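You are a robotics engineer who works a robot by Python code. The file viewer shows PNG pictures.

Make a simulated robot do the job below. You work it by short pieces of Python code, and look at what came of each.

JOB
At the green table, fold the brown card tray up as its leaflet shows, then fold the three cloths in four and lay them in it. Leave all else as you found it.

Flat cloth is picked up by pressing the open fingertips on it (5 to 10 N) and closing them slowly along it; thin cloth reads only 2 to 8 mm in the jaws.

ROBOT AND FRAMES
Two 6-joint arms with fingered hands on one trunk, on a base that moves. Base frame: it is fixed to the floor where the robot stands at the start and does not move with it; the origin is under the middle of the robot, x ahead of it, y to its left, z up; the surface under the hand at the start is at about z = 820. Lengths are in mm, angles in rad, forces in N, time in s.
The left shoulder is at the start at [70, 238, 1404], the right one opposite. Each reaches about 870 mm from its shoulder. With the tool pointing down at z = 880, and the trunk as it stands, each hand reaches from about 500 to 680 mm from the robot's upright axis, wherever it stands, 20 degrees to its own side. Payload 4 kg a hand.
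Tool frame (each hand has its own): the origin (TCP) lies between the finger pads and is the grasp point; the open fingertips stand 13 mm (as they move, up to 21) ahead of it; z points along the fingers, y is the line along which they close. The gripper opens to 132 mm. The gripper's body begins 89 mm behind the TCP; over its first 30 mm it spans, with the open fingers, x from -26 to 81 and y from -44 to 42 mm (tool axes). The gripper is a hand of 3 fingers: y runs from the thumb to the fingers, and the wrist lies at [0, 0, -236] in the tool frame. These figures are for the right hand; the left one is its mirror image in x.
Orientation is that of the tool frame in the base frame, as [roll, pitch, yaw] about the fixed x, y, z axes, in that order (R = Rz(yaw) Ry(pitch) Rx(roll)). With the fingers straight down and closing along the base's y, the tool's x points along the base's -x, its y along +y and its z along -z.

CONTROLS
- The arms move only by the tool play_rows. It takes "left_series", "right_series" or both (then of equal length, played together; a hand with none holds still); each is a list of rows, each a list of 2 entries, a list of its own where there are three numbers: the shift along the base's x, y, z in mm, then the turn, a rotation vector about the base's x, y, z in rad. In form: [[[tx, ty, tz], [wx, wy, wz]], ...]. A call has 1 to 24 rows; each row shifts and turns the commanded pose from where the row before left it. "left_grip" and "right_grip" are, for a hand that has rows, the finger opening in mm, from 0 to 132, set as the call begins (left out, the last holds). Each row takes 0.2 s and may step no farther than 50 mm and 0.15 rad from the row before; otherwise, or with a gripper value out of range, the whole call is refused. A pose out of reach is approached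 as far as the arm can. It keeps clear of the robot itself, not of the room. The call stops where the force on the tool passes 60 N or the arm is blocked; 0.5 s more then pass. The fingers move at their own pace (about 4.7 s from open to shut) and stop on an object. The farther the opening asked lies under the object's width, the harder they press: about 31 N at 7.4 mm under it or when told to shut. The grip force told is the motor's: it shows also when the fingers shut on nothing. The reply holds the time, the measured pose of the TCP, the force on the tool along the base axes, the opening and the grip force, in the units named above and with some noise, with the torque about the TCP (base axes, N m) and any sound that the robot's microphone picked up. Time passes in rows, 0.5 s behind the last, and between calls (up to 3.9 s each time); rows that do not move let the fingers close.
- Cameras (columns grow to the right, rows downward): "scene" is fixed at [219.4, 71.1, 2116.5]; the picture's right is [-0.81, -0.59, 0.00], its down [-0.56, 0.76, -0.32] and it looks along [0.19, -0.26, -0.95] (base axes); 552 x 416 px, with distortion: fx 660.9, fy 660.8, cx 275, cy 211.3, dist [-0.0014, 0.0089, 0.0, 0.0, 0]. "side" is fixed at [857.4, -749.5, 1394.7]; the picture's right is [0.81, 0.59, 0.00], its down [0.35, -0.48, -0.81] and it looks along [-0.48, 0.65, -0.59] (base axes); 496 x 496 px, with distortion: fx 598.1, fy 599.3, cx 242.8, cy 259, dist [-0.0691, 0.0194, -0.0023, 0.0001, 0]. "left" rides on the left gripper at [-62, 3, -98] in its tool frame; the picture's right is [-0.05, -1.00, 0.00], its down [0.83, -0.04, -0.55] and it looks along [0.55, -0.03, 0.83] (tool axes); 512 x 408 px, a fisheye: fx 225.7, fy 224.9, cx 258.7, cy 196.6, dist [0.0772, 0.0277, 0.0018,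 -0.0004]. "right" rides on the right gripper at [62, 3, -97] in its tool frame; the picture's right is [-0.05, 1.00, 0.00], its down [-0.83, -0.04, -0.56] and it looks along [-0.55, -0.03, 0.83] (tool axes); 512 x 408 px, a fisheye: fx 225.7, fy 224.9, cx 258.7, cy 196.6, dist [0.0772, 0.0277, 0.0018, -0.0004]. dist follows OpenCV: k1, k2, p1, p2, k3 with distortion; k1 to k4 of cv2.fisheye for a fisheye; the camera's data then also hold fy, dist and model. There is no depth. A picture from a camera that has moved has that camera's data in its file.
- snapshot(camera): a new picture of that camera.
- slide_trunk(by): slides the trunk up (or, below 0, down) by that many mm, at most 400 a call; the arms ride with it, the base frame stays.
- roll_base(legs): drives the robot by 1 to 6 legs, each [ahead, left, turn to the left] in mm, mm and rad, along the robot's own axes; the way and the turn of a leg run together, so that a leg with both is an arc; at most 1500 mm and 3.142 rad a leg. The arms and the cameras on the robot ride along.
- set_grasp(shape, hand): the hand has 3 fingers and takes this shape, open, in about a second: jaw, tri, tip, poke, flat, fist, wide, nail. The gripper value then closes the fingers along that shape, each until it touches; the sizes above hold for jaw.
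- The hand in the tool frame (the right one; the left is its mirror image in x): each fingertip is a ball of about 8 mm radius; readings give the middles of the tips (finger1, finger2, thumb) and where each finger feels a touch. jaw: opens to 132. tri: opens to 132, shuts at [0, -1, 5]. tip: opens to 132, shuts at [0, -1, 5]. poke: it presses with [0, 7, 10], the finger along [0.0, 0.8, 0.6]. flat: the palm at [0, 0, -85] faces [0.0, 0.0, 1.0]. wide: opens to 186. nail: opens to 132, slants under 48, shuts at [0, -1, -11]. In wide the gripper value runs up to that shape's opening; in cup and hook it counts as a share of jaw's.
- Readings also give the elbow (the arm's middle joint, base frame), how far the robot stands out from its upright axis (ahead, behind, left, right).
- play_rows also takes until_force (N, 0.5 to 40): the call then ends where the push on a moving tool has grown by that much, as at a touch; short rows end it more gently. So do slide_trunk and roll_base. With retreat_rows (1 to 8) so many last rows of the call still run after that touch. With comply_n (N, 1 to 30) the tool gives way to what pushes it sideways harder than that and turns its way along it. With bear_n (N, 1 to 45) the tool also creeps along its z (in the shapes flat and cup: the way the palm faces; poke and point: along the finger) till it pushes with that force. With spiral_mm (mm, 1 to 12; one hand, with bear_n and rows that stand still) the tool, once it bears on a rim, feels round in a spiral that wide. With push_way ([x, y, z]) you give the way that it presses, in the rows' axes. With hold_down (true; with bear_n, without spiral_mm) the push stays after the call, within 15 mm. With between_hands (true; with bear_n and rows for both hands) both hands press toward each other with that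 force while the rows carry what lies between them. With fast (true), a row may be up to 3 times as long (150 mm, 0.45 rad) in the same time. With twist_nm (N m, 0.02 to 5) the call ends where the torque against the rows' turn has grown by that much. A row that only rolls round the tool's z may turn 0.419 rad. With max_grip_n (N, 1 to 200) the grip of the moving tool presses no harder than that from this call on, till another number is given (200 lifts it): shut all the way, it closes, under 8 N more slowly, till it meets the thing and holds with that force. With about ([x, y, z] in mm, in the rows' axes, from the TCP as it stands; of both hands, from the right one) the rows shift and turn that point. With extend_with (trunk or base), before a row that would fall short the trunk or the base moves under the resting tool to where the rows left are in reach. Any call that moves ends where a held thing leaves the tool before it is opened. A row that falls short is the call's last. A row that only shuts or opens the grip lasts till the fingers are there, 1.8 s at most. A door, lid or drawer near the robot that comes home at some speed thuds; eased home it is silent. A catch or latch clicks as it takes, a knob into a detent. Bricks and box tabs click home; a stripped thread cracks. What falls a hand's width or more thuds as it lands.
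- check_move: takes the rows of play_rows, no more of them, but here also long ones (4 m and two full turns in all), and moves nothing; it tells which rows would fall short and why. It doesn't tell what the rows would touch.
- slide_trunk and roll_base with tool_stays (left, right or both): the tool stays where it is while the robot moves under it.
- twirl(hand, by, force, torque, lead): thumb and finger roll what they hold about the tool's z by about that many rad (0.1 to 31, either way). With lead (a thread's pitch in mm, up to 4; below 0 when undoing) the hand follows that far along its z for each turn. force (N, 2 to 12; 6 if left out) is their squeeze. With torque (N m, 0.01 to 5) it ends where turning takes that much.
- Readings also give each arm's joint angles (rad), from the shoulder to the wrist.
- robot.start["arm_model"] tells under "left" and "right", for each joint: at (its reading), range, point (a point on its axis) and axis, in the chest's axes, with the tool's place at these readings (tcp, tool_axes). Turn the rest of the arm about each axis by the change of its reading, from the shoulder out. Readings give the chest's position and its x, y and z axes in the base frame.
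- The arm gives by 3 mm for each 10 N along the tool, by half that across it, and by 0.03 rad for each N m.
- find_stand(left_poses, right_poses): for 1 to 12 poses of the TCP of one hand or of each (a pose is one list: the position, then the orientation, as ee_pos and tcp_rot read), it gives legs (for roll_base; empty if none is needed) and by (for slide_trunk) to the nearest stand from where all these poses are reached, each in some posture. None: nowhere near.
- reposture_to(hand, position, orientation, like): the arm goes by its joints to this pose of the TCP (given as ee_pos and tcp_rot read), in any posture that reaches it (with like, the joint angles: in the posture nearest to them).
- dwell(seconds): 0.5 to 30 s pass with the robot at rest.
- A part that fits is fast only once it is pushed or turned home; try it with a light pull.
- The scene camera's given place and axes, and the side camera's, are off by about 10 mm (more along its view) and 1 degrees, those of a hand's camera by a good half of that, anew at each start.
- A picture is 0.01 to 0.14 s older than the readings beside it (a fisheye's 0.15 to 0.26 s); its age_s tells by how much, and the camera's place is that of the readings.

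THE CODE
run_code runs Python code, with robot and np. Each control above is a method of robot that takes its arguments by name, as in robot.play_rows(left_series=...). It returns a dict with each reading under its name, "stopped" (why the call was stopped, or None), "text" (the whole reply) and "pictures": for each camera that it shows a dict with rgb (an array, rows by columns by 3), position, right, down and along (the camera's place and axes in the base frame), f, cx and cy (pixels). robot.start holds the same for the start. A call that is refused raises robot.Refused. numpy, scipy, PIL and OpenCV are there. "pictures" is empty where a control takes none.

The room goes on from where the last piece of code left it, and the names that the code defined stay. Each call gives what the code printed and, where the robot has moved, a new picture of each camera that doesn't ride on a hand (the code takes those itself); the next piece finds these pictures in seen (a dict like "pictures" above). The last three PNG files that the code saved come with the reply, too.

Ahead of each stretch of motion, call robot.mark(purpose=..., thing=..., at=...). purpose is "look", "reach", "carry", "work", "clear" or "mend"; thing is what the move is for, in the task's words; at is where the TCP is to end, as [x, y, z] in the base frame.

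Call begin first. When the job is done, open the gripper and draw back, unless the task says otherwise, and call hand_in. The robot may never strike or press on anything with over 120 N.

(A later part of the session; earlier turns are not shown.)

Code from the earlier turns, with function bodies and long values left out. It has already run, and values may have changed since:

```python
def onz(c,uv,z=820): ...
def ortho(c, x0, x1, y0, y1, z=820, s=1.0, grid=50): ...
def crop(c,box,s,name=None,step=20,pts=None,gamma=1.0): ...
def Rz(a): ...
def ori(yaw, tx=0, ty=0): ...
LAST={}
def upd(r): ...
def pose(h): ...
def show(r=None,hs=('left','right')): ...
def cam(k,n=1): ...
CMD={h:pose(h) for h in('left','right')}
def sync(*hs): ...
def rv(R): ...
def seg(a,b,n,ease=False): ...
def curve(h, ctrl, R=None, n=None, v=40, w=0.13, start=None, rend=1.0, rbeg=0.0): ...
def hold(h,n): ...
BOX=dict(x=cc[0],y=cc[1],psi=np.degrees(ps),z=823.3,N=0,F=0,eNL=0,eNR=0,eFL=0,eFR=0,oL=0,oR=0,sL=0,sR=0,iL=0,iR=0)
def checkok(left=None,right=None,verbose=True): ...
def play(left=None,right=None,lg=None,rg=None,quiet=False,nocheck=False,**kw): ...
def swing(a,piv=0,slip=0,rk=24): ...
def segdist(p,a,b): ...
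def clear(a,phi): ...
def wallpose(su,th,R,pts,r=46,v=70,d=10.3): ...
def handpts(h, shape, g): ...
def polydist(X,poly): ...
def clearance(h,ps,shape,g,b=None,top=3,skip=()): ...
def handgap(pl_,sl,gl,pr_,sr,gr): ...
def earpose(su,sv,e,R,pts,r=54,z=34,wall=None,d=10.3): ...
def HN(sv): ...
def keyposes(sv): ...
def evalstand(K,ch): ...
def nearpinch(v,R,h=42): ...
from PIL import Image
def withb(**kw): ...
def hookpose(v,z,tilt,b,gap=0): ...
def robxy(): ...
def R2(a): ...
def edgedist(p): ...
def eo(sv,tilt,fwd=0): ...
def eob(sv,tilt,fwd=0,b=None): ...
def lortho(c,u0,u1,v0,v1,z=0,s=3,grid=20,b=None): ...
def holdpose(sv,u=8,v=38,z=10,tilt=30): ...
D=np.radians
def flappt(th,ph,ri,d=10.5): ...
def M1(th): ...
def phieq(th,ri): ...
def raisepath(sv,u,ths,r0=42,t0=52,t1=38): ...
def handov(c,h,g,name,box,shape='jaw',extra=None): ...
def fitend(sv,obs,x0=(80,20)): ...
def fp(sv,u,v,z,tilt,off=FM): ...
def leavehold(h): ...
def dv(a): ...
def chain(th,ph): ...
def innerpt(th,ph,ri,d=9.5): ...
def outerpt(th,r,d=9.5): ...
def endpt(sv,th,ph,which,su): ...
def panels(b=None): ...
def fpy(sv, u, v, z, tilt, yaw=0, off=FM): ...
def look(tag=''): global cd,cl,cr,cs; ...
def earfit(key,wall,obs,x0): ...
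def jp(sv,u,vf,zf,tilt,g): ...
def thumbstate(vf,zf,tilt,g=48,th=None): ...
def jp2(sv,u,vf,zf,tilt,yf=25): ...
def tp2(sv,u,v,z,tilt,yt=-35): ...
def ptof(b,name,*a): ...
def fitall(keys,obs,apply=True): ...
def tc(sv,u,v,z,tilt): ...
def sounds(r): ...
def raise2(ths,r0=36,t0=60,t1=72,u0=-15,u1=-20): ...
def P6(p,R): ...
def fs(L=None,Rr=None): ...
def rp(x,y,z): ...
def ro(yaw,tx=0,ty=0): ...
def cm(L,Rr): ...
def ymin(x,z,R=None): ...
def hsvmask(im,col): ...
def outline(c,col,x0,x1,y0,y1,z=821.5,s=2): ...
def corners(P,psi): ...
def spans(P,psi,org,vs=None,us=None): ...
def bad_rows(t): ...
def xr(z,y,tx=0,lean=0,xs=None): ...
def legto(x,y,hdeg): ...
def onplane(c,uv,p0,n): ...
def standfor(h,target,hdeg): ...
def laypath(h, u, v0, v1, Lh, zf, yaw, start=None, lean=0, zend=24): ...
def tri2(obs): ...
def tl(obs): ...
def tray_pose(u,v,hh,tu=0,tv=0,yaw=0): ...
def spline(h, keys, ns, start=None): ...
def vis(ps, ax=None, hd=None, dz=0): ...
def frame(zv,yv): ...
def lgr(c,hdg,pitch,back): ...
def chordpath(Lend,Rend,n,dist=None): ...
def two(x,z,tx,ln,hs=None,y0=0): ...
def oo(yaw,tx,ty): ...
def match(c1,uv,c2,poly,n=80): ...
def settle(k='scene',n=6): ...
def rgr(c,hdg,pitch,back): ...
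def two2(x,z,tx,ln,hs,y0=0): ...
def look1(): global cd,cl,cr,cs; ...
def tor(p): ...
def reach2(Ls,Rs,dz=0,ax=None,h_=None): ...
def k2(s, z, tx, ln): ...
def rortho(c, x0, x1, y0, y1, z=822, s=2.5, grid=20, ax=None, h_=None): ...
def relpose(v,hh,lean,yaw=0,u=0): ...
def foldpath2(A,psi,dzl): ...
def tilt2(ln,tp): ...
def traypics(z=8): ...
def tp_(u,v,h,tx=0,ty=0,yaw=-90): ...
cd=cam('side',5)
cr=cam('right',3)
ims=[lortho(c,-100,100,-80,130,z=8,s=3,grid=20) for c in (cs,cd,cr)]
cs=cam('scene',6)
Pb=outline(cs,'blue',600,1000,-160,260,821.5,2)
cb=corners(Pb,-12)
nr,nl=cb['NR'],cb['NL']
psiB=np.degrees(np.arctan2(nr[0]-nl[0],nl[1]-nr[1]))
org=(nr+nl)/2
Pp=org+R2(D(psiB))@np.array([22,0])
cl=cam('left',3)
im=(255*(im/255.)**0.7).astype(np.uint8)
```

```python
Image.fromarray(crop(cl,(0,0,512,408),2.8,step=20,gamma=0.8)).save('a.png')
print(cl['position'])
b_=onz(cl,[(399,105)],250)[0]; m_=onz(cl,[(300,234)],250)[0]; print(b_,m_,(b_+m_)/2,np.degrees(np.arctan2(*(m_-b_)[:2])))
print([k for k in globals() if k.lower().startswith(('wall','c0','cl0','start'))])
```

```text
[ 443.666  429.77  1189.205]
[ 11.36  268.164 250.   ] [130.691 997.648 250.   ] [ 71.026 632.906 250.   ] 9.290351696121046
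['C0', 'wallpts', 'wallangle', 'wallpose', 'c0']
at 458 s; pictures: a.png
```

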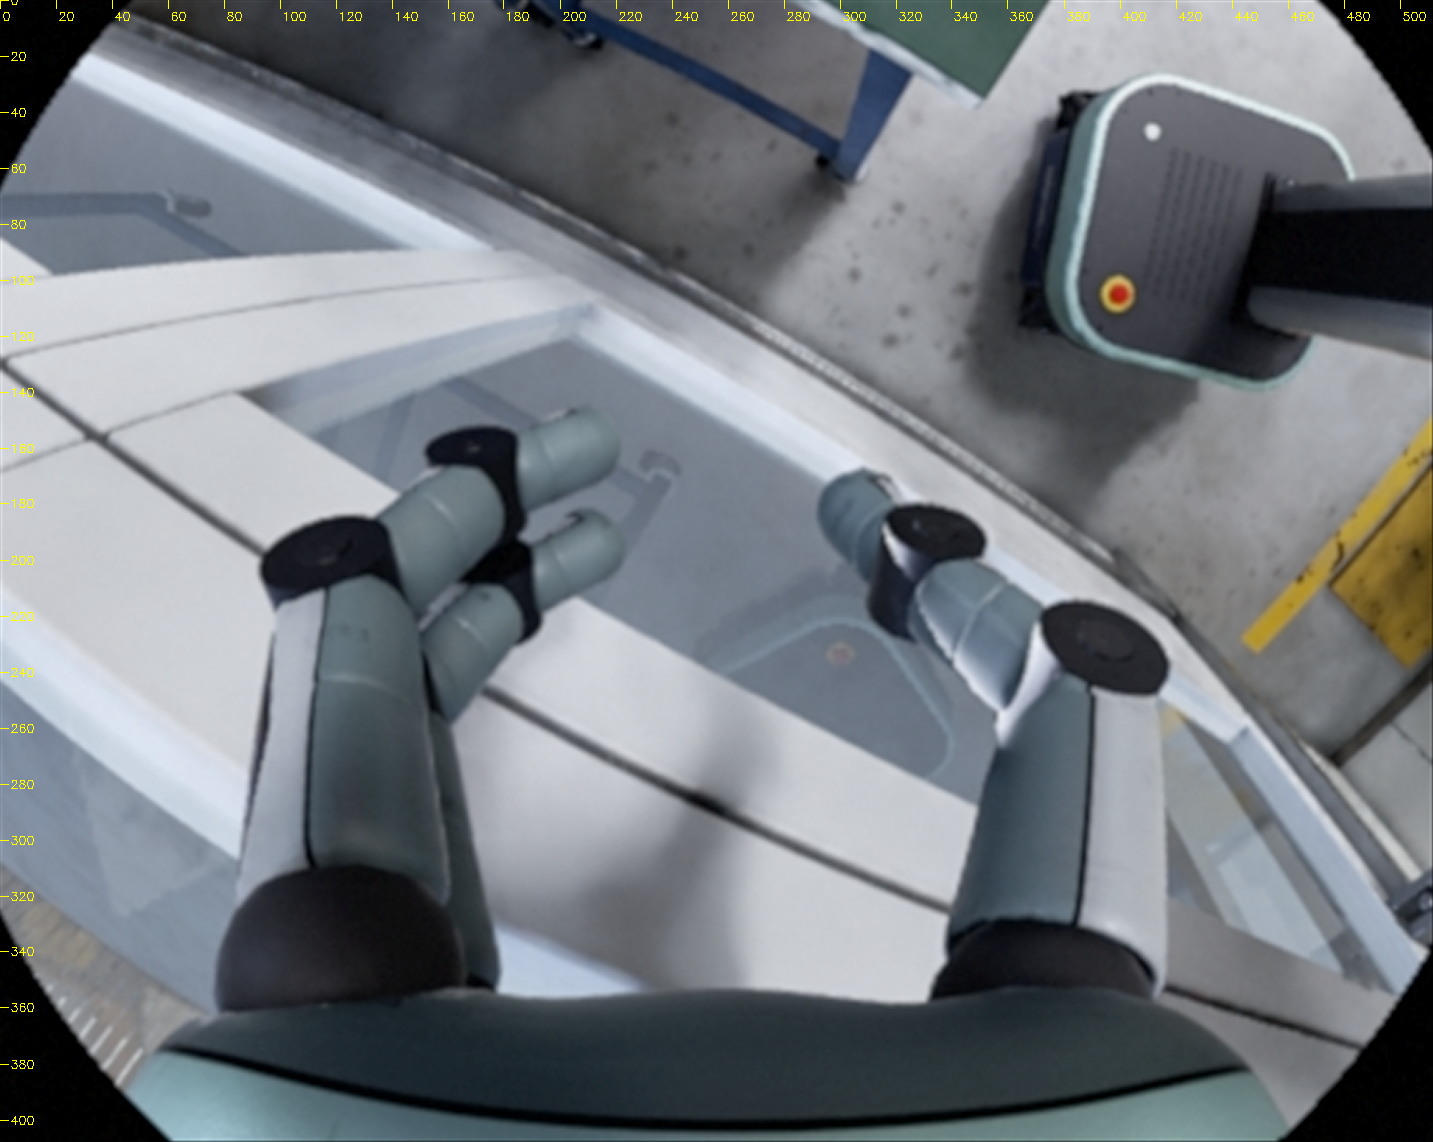

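```python
def walld(p): return 615-(0.161*p[0]+0.987*p[1])
AXb=org-R2(D(psiB))@np.array([636,0]); print(AXb,edgedist(AXb),walld(AXb))
def rpx(x,y,z,ax,h_): return np.r_[np.asarray(ax)+R2(h_)@np.array([x,y]),z]
def twoat(x,z,tx,ln,hs,ax,h_): return (rpx(x,hs,z,ax,h_),Rz(h_)@ori(-90,tx,-ln)),(rpx(x,-hs,z,ax,h_),Rz(h_)@ori(-90,tx,ln))
for dz in (-150,-165,-180,-200):
    K=[(658,875,0,0),(658,850,0,0),(658,828,0,0),(620,838,0,5),(570,841,0,14),(523,842,0,21),(530,880,0,21),(590,885,0,12),(640,860,0,0),(640,828,0,0)]
    Ls=[twoat(*k,111,AXb,D(psiB))[0] for k in K]; Rs=[twoat(*k,111,AXb,D(psiB))[1] for k in K]
    print(dz,reach2(Ls,Rs,dz,AXb,D(psiB)))
```

```text
[ 59.859 215.425] -305.69598873734105 392.7378187619632
-150 {'left': ([], ''), 'right': ([], '')}
-165 {'left': ([], ''), 'right': ([], '')}
-180 {'left': ([], ''), 'right': ([], '')}
-200 {'left': ([7], 'joint 5 at its end (1 is at the shoulder)'), 'right': ([7, 8], 'joint 5 at its end (1 is at the shoulder)')}
at 458 s; pictures: scene, side
```

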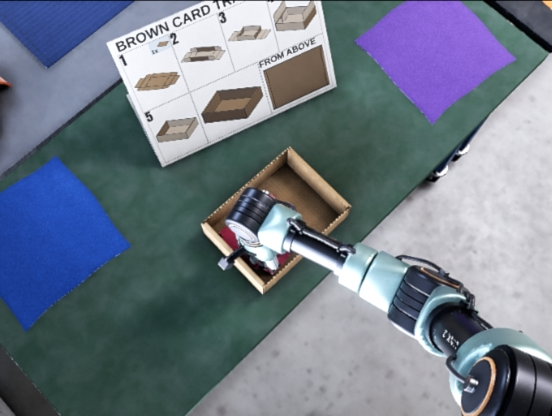

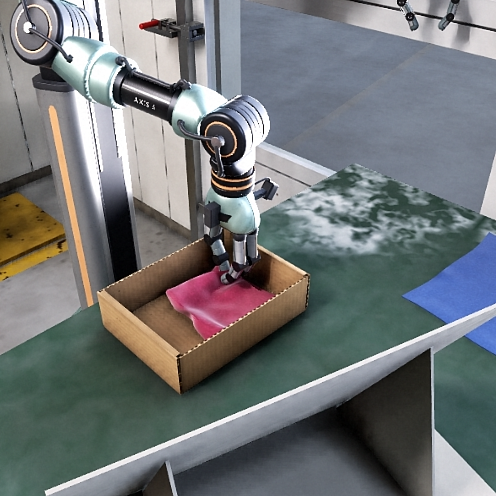

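```python
Q1=tp_(-40,68,30,-9)
rows=seg(CMD['right'],Q1,2)
r=play(right=rows,quiet=True)
Q2=tp_(-45,68,32,-13)
rows=seg(Q1,Q2,3)+spline('right',[tp_(-41,68,62,-10),tp_(-28,80,110,-3)],[2,2],start=Q2)
print([clearance('right',p,'jaw',18,BOX,1)[0] for p in rows])
r=play(right=rows,rg=18)
# go on toward the blue cloth's near corners
Lh=(rp(655,111,1042),ro(-90,0,0)); Rh=(rp(655,-111,1042),ro(-90,0,0))
Lrows=curve('left',[Lh[0]],Lh[1],n=10); Rrows=curve('right',[tp_(0,110,190)[0],Rh[0]],Rh[1],n=12)
print(checkok(Lrows,Rrows))
cr=cam('right',2); cd=cam('side',3)
Image.fromarray(crop(cr,(100,60,512,400),2.6,gamma=0.8)).save('c.png')
Image.fromarray(crop(cd,(140,220,310,370),6,step=10,gamma=0.7)).save('b.png')
```

```text
[(9.8, 'N', 'thm2'), (9.0, 'N', 'thm1'), (8.1, 'N', 'thm1'), (10.1, 'N', 'thm0'), (19.4, 'N', 'thm0'), (23.1, 'iL', 'f1d0'), (36.8, 'iL', 'f1d0')]
t 461.3 stopped: None
  right [ 429.6 -170.8  935.4] [-3.081  0.002  1.386] F [-0.1 -0.3  0.2] T [ 0.05 -0.02 -0.01] gap 19.6 0.0
  > right joints allow a turn about the tool's z of: [2.443, -3.316]
True
at 461 s; pictures: scene, side, c.png, b.png
```

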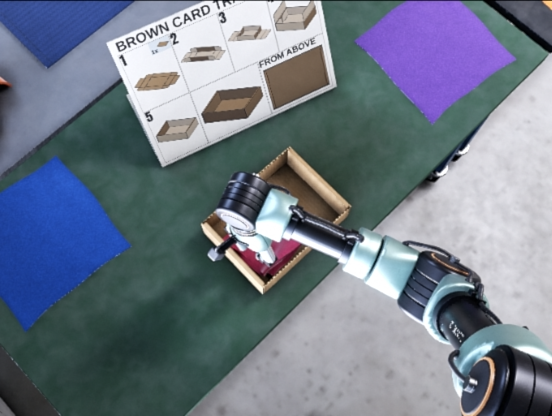

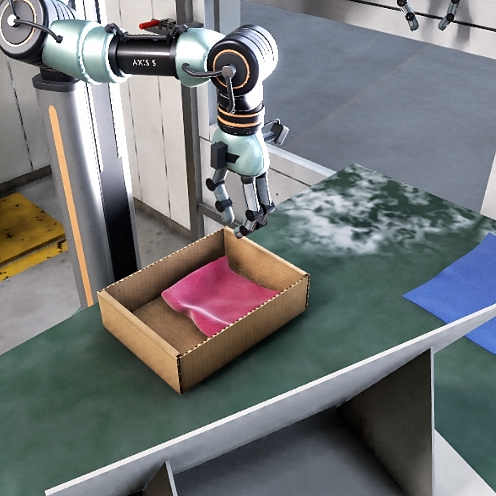

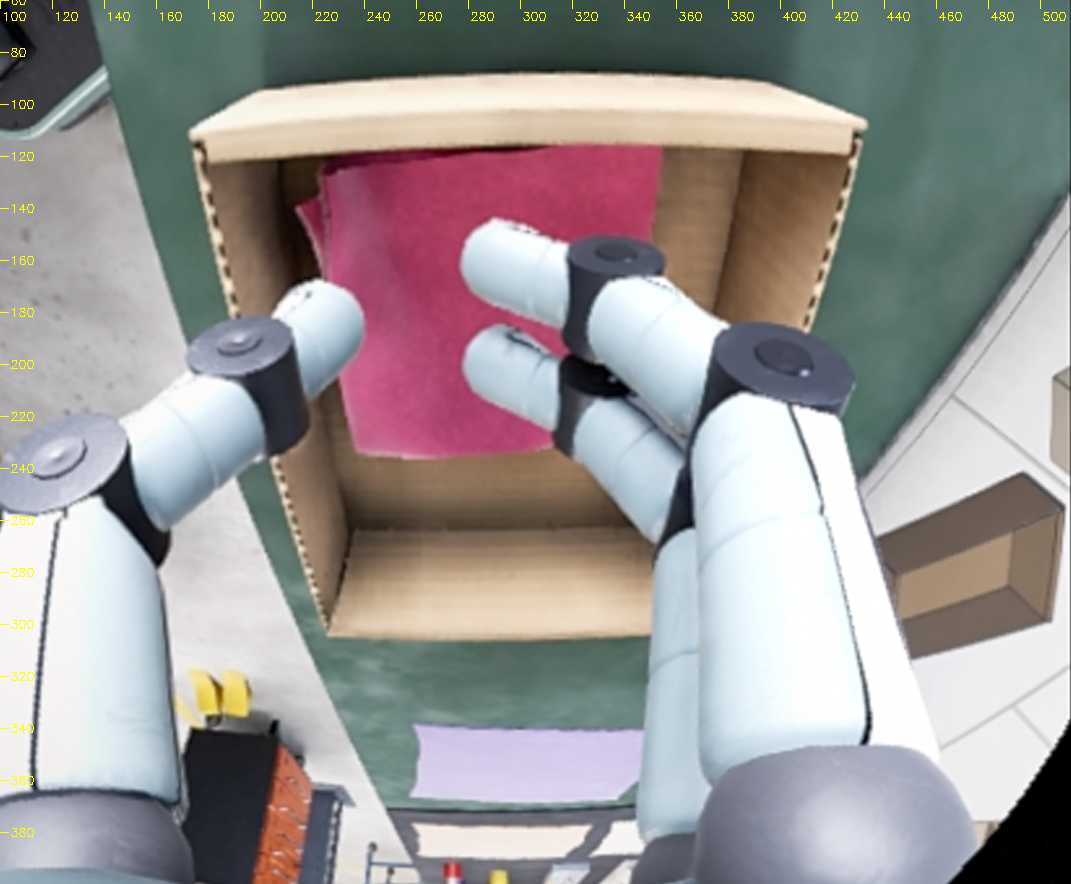

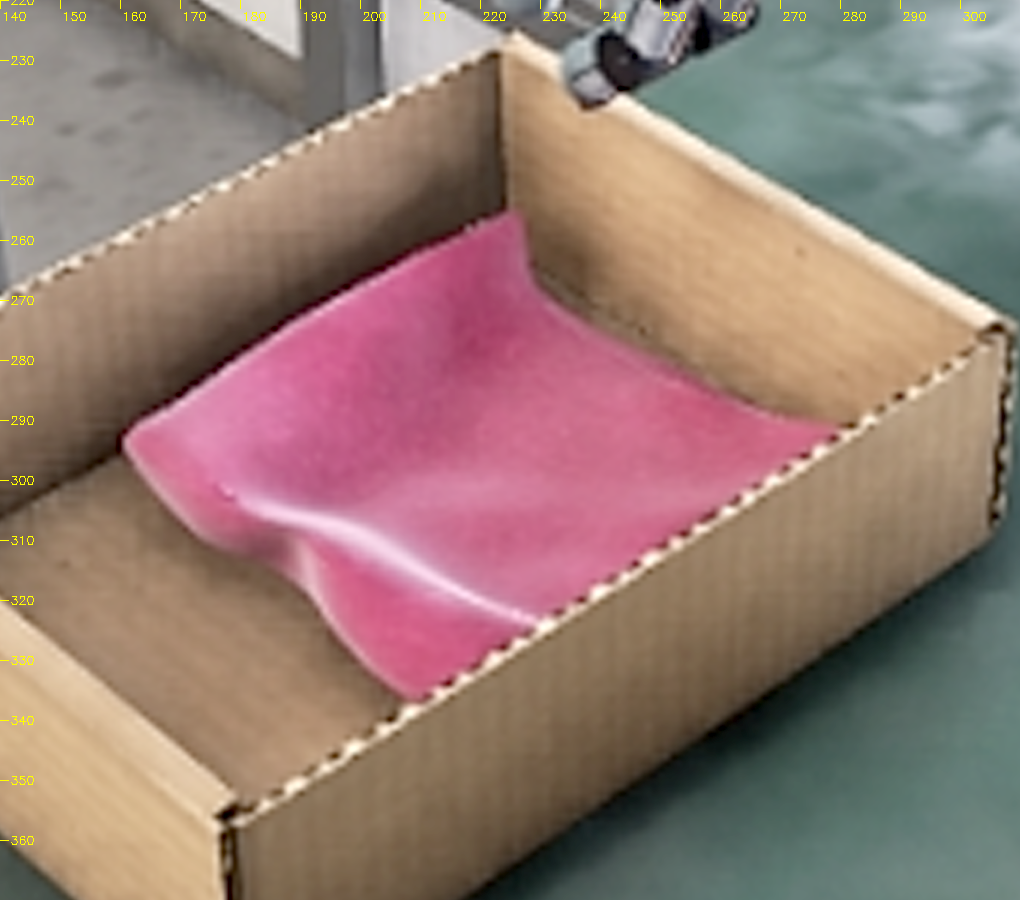

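```python
robot.mark(purpose='reach',thing='blue cloth',at=[float(v) for v in twoat(658,836,0,0,111,AXb,D(psiB))[1][0]])
r=play(Lrows,Rrows,lg=26,rg=26)
print(LAST['left_elbow'],walld(LAST['left_elbow']),LAST['stands out'])
cs=cam('scene',5); cd=cam('side',2)
im=lortho(cs,-100,100,-130,130,z=10,s=3.5,grid=20); im=(255*(im/255.)**0.65).astype(np.uint8); Image.fromarray(im).save('a.png')
leg=legto(AXb[0],AXb[1],psiB); print(leg)
```

```text
t 464.7 stopped: None
  left [ 505.   385.8 1042.7] [-3.14   0.005  1.822] F [ 0.2 -0.2  0.2] T [ 0.02  0.03 -0.01] gap 25.8 0.0
  right [ 558.1  171.6 1043.1] [-3.14   0.002  1.82 ] F [-0.2 -0.4  0.1] T [ 0.06 -0.03 -0.01] gap 26.2 0.0
  > left joints allow a turn about the tool's z of: [3.142, -2.793]
  > right joints allow a turn about the tool's z of: [2.793, -3.142]
[184.0, 364.0, 1282.0] 226.108 [710.0, 250.0, 300.0, 300.0]
[167.24242138339125, 96.82432291826882, -0.4655877834259631]
at 465 s; pictures: scene, side, a.png
```

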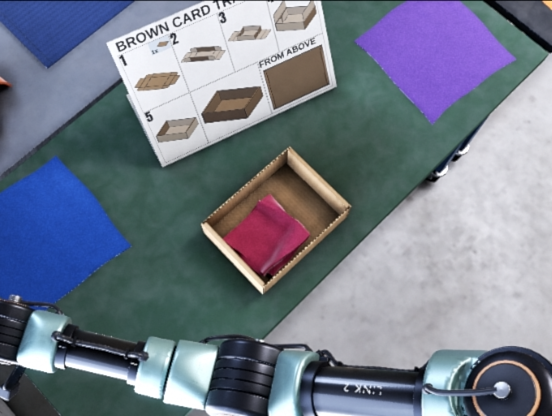

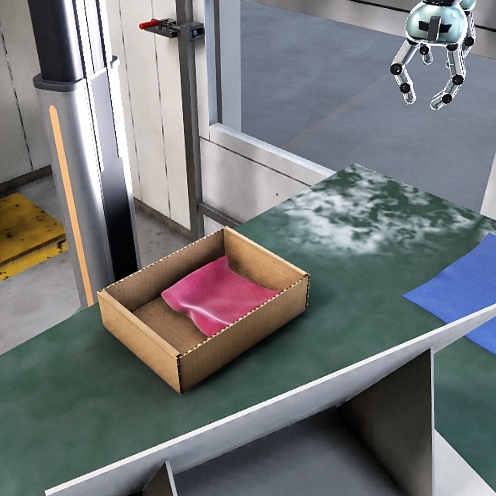

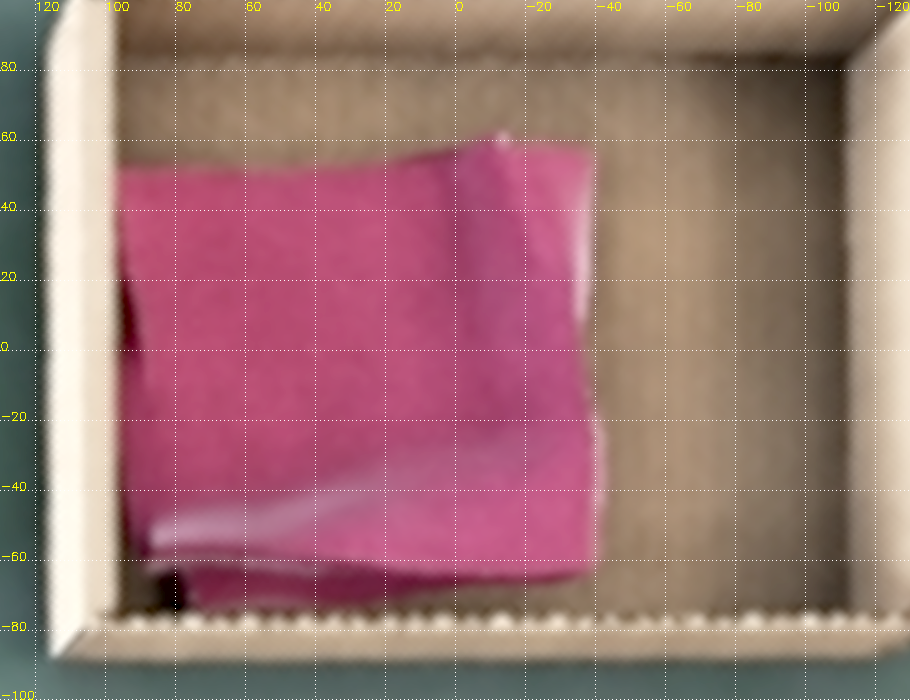

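```python
r=upd(robot.roll_base(legs=[leg])); sync(); show(r); print(LAST['robot x, y, heading'],LAST['chest position'])
if not r['stopped']:
    r=upd(robot.slide_trunk(by=-165)); sync(); show(r); print(LAST['robot x, y, heading'],LAST['chest position'])
look()
ims=[rortho(c,600,940,-170,170,821.5,2.2) for c in (cs,cd,cl,cr)]
Image.fromarray(np.vstack([np.hstack(ims[:2]),np.hstack(ims[2:])])).save('a.png')
print(tor(pose('left')[0]),tor(pose('right')[0]))
```

```text
t 467.1 stopped: None
  left [ 726.8  185.2 1042.2] [-3.14   0.005  1.354] F [-0.4 -0.2  0.1] T [ 0.02 -0.06 -0.01] gap 25.8 0.1
  right [ 677.8  -30.3 1042.9] [-3.138  0.002  1.353] F [-0.3 -0.3  0.3] T [ 0.06 -0.05 -0.01] gap 26.2 0.1
[64.3, 224.3, -0.219] [71.5, 220.4, 1445.2]
t 469.7 stopped: None
  left [724.9 185.5 878.5] [-3.142  0.005  1.354] F [-0.2 -0.5  0.6] T [ 0.07 -0.02  0.  ] gap 25.8 0.1
  right [676.1 -30.3 879.4] [-3.14   0.002  1.353] F [-0.3 -0.3  0.1] T [ 0.05 -0.05 -0.01] gap 26.2 0.0
[64.2, 224.3, -0.219] [68.8, 220.6, 1280.7]
[653.3 105.7 878.5] [ 652.6 -115.6  879.4]
at 470 s; pictures: scene, side, a.png
```

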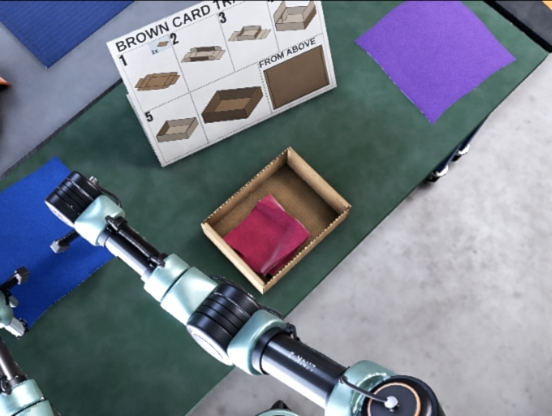

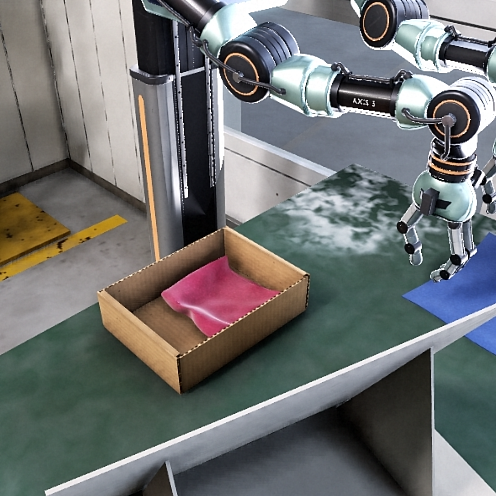

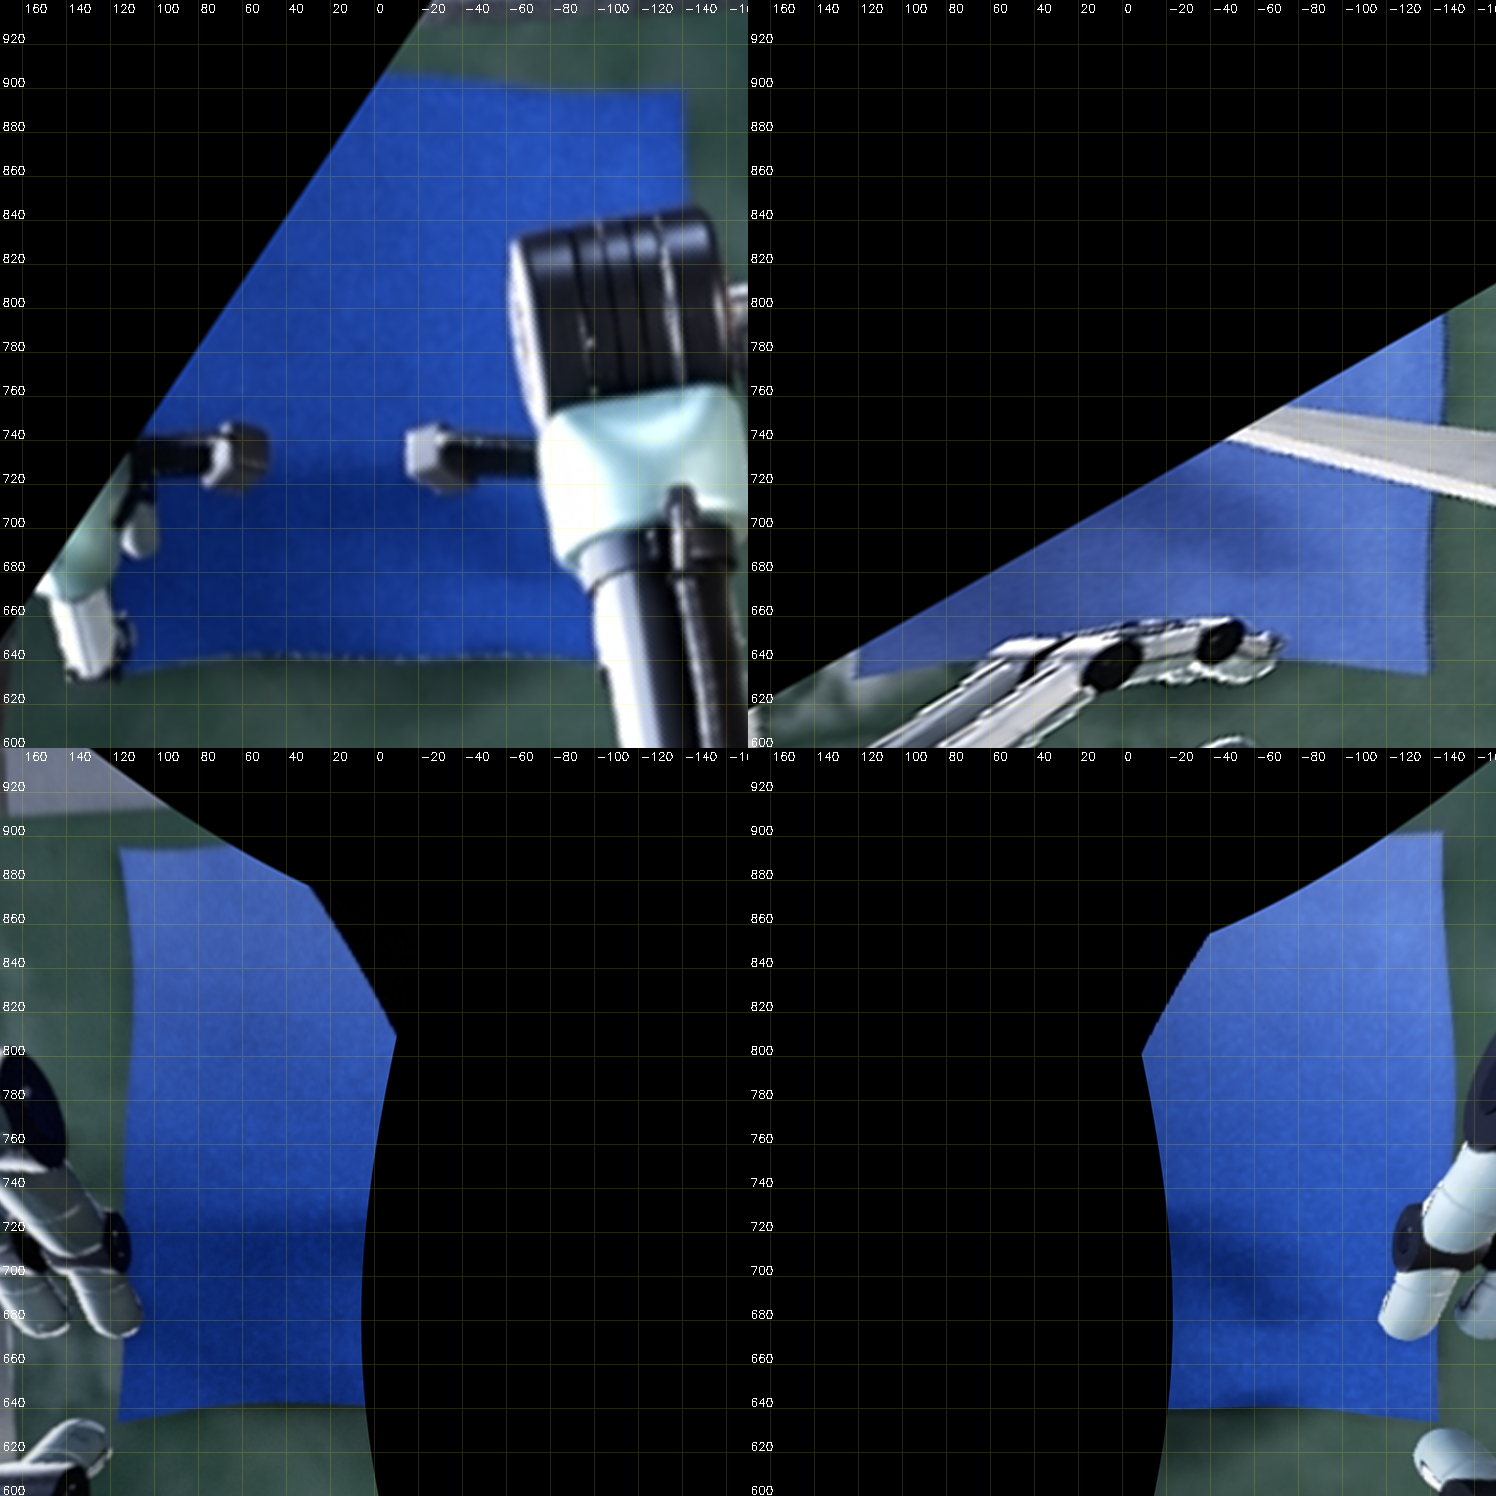

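```python
def pr(x,y,z,tx=0,ty=0,yaw=-90): return (rp(x,y,z),ro(yaw,tx,ty))
La=pr(661,96,838.5,0.2); Ra=pr(660,-123,838.5,0.2)
Ls=seg(CMD['left'],La,3); Rs=seg(CMD['right'],Ra,3)
Lx=Ls+[pr(661,96,828,0.2),pr(620,99,838,0,-5),pr(585,103,842,0,-11),pr(552,105,848,0,-16)]
Rx=Rs+[pr(660,-123,828,0.2),pr(619,-120,838,0,5),pr(584,-116,842,0,11),pr(551,-114,848,0,16)]
print(bad_rows(cm(Lx,Rx)))
if checkok(Lx,Rx):
    r=play(Ls,Rs,lg=22,rg=22)
    r=play(hold('left',3),hold('right',3),bear_n=8)
    cl=cam('left',1); cr=cam('right',1)
    Image.fromarray(np.hstack([crop(cl,(150,80,380,280),3.3),crop(cr,(150,80,380,280),3.3)])).save('a.png')
```

```text
{'left': ([4], 'the arm is stretched'), 'right': ([], '')}
left hand would fall short: row 4 (row 4: the arm is stretched; short by 7.0 mm and 0.0 rad; another posture of the arm reaches the last pose; with extend_with the robot looks for a place from which the rows are in reach)
left fingertips at the last pose, as now bent (base frame): [[643.0, 190.0, 846.0], [648.0, 212.0, 839.0], [605.0, 211.0, 844.0]]
right fingertips at the last pose, as now bent (base frame): [[601.0, 1.0, 846.0], [596.0, -21.0, 839.0], [557.0, -1.0, 844.0]]
at 470 s; pictures: scene, side
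```

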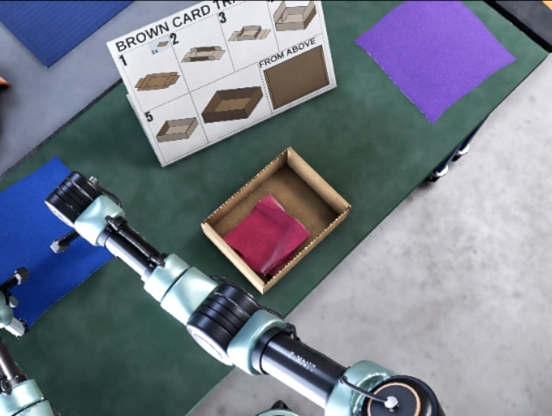

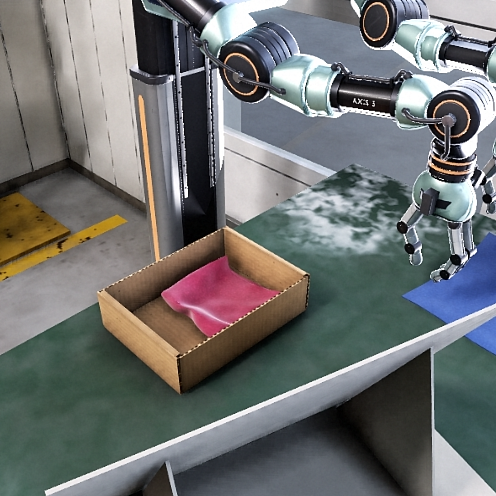

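```python
ex=[(pr(552,105,880,0,-16),pr(551,-114,880,0,16)),(pr(600,105,880,0,-8),pr(600,-114,880,0,8)),(pr(645,105,860,0,0),pr(645,-114,860,0,0)),(pr(645,105,828,0,0),pr(645,-114,828,0,0))]
for dz in (-12,-18,-25):
    print(dz,reach2([La]+Lx[3:]+[e[0] for e in ex],[Ra]+Rx[3:]+[e[1] for e in ex],dz))
```

```text
-12 {'left': ([], ''), 'right': ([], '')}
-18 {'left': ([], ''), 'right': ([], '')}
-25 {'left': ([], ''), 'right': ([], '')}
at 470 s; pictures: scene, side
```

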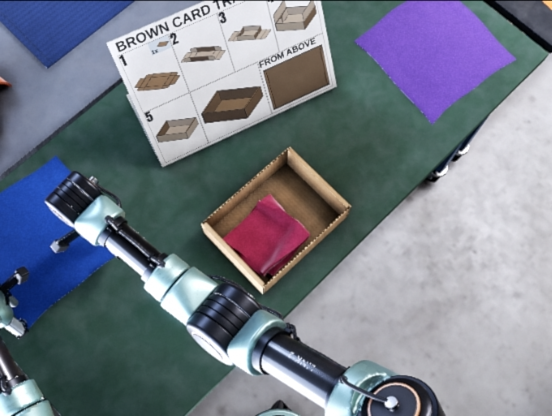

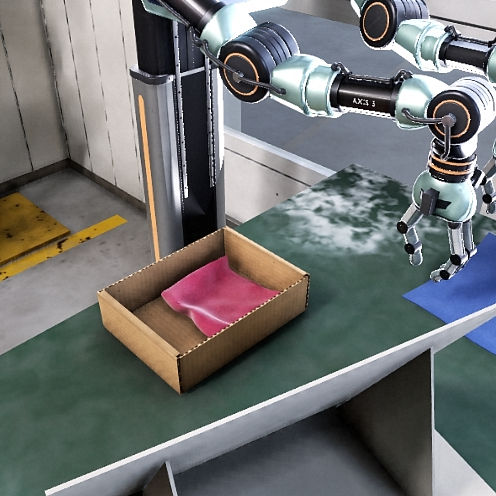

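```python
r=upd(robot.slide_trunk(by=-18)); sync()
La=pr(661,96,838,0.2); Ra=pr(660,-123,838,0.2)
r=play(seg(CMD['left'],La,2),seg(CMD['right'],Ra,2),lg=22,rg=22)
r=play(hold('left',3),hold('right',3),bear_n=8)
cl=cam('left',1); cr=cam('right',1)
Image.fromarray(np.hstack([crop(cl,(150,80,380,280),3.3),crop(cr,(150,80,380,280),3.3)])).save('a.png')
```

```text
t 471.6 stopped: None
  left [731.2 174.8 838.2] [ 3.138 -0.002  1.354] F [ 0.  -0.4  0.3] T [0.06 0.   0.  ] gap 21.4 0.0
  right [682.2 -39.7 837.7] [-3.14   0.002  1.353] F [-0.4 -0.1  0.2] T [ 0.02 -0.07  0.  ] gap 21.1 0.0
  > left joints allow a turn about the tool's z of: [3.142, -2.793]
  > right joints allow a turn about the tool's z of: [2.793, -3.142]
t 472.9 stopped: None
  left [731.7 174.4 835. ] [ 3.136 -0.003  1.353] F [-1.   0.2  8.5] T [0.08 0.14 0.  ] gap 21.8 0.0
  right [682.6 -39.1 834.8] [3.135 0.002 1.353] F [-0.4  0.1  6.5] T [ 0.02 -0.04  0.  ] gap 22.5 0.1
  > left joints allow a turn about the tool's z of: [3.142, -2.793]
  > right joints allow a turn about the tool's z of: [2.793, -3.142]
at 473 s; pictures: scene, side, a.png
```

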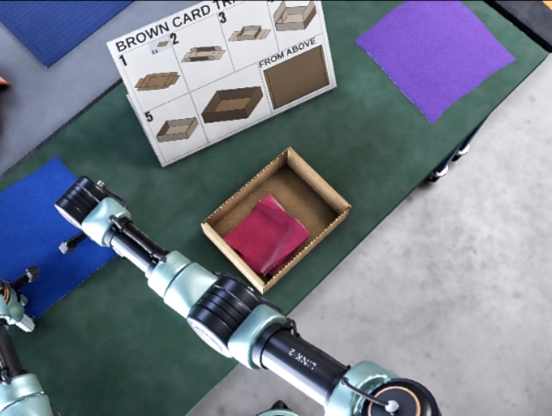

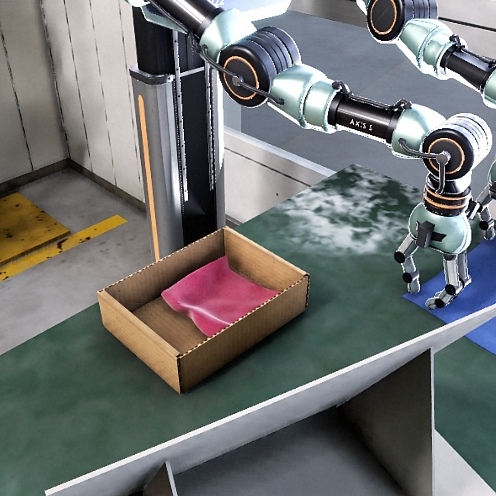

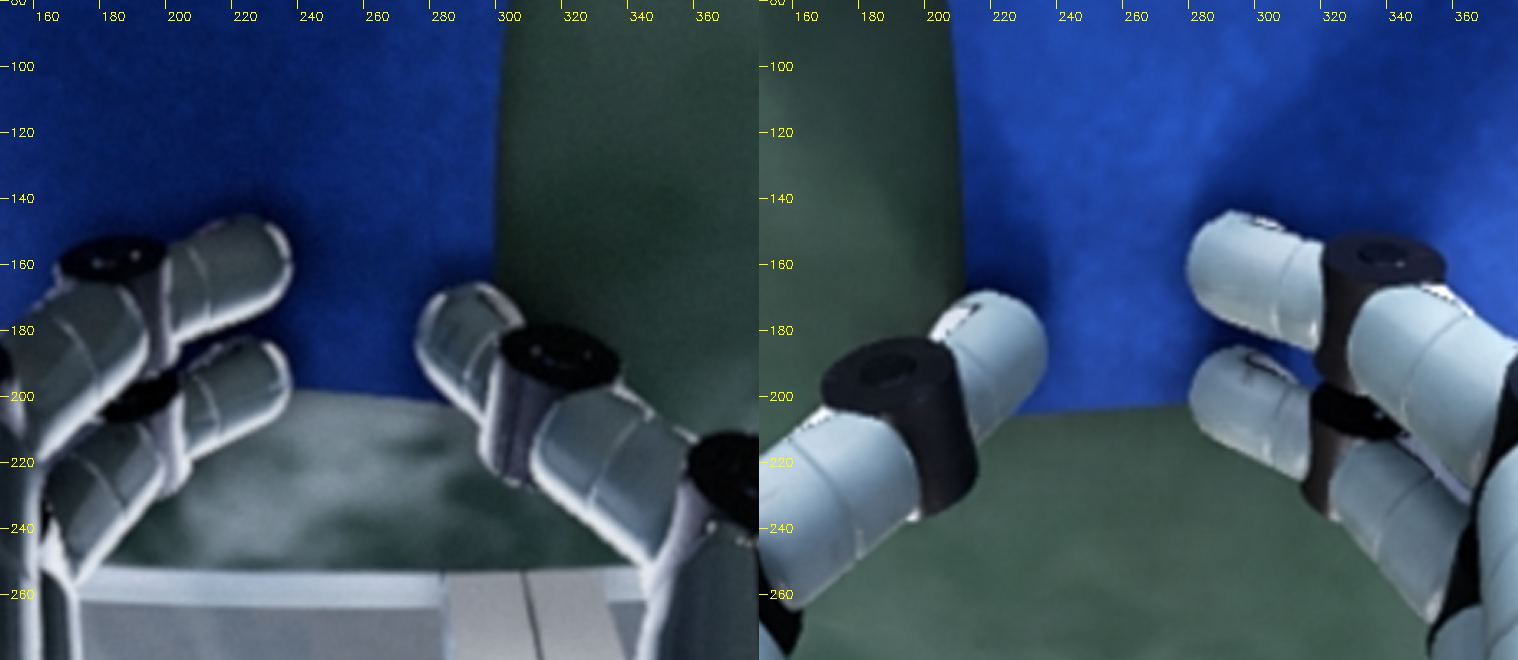

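```python
r=play(hold('left',6),hold('right',6),lg=0,rg=0,bear_n=8,max_grip_n=12)
cl=cam('left',1); cr=cam('right',1)
Image.fromarray(np.hstack([crop(cl,(150,40,380,280),3.3,gamma=0.7),crop(cr,(150,40,380,280),3.3,gamma=0.8)])).save('a.png')
```

```text
t 476.8 stopped: None
  left [732.5 173.6 833.6] [ 3.131 -0.003  1.353] F [-0.7 -1.3  7.9] T [ 0.13 -0.01  0.  ] gap 2.2 12.0
  right [682.7 -39.  833.8] [3.135 0.002 1.353] F [-0.1 -0.1  7. ] T [ 0.   -0.03 -0.02] gap 0.0 12.0
  > left joints allow a turn about the tool's z of: [3.142, -2.793]
  > right joints allow a turn about the tool's z of: [2.793, -3.142]
at 477 s; pictures: scene, side, a.png
```

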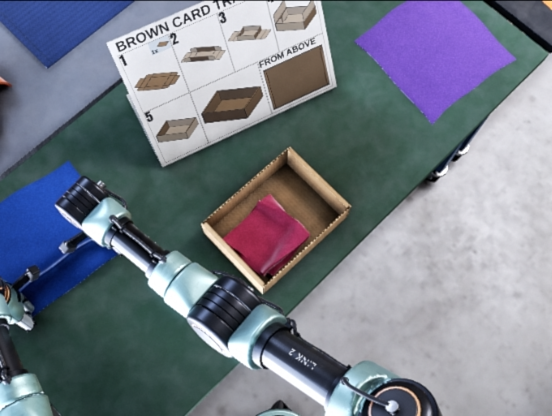

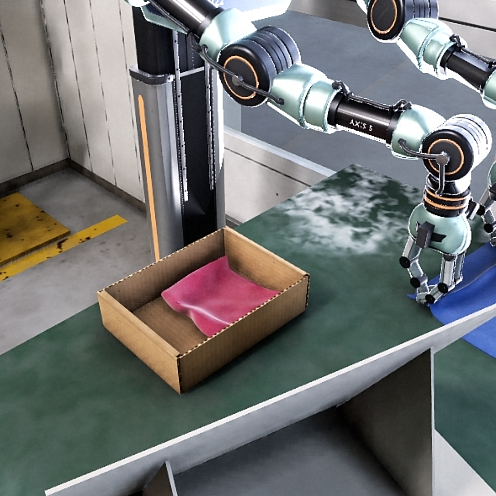

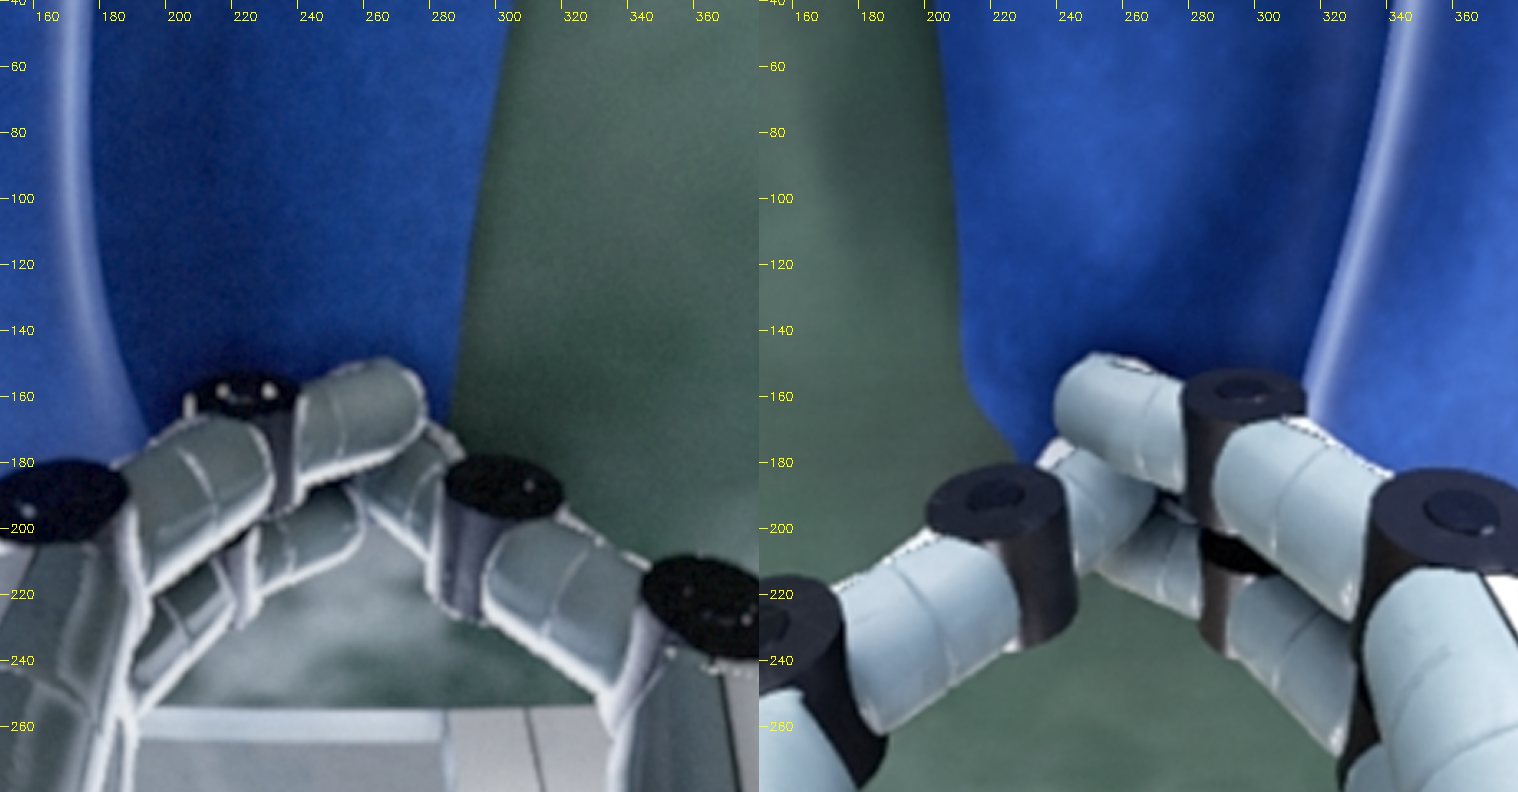

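```python
look()
Image.fromarray(np.hstack([crop(cl,(0,0,512,408),1.6,step=40,gamma=0.65),crop(cr,(0,0,512,408),1.6,step=40,gamma=0.8)])).save('a.png')
Image.fromarray(np.hstack([crop(cd,(385,230,496,345),6,step=10,gamma=0.8),crop(cs,(0,140,160,340),3.45,gamma=0.7)])).save('b.png')
ims=[rortho(c,600,940,-170,170,821.5,2.2) for c in (cs,cl,cr)]
Image.fromarray((255*(np.hstack(ims)/255.)**0.7).astype(np.uint8)).save('c.png')
print(LAST['left_fingertips'],LAST['right_fingertips']); print(r['text'])
```

```text
[[-12.0, -2.4, 2.2], [12.0, 5.2, 3.5], [-0.7, -8.6, 2.2]] [[12.0, -1.0, 4.0], [-12.9, 1.4, 4.3], [0.5, -2.8, 2.3]]
time_s: 476.8
left_ee_pos: [732.5, 173.6, 833.6]
left_tcp_rot: [3.131, -0.003, 1.353]
left_contact_force: [-0.7, -1.3, 7.9]
left_mean force: [0.04, -1.35, 8.04]
left_ft_torque: [0.13, -0.01, 0.0]
left_finger_gap: 2.2
left_finger_force: 12.0
left_shape: jaw
left_fingertips: [[-12.0, -2.4, 2.2], [12.0, 5.2, 3.5], [-0.7, -8.6, 2.2]]
left_joint angles: [1.051, -0.229, 0.0, 0.403, -0.119, -1.456, 0.211]
left_elbow: [447.0, 306.0, 1134.0]
right_ee_pos: [682.7, -39.0, 833.8]
right_tcp_rot: [3.135, 0.002, 1.353]
right_contact_force: [-0.1, -0.1, 7.0]
right_mean force: [-0.97, 0.68, 7.73]
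right_ft_torque: [0.0, -0.03, -0.02]
right_finger_gap: 0.0
right_finger_force: 12.0
right_shape: jaw
right_fingertips: [[12.0, -1.0, 4.0], [-12.9, 1.4, 4.3], [0.5, -2.8, 2.3]]
right_joint angles: [0.972, -0.194, 0.0, 0.56, -0.112, -1.534, 0.166]
right_elbow: [365.0, -25.0, 1110.0]
left joints allow a turn about the tool's z of: [3.142, -2.793]
right joints allow a turn about the tool's z of: [2.793, -3.142]
trunk travel left (down, up): [-708.0, 232.0]
robot x, y, heading: [64.2, 224.3, -0.219]
stands out: [710.0, 260.0, 300.0, 300.0]
chest position: [66.3, 221.1, 1262.4]
chest axes: [[0.9766, -0.215, -0.0014], [0.215, 0.9766, 0.0001], [0.0013, -0.0004, 1.0]]
at 477 s; pictures: a.png, b.png
```

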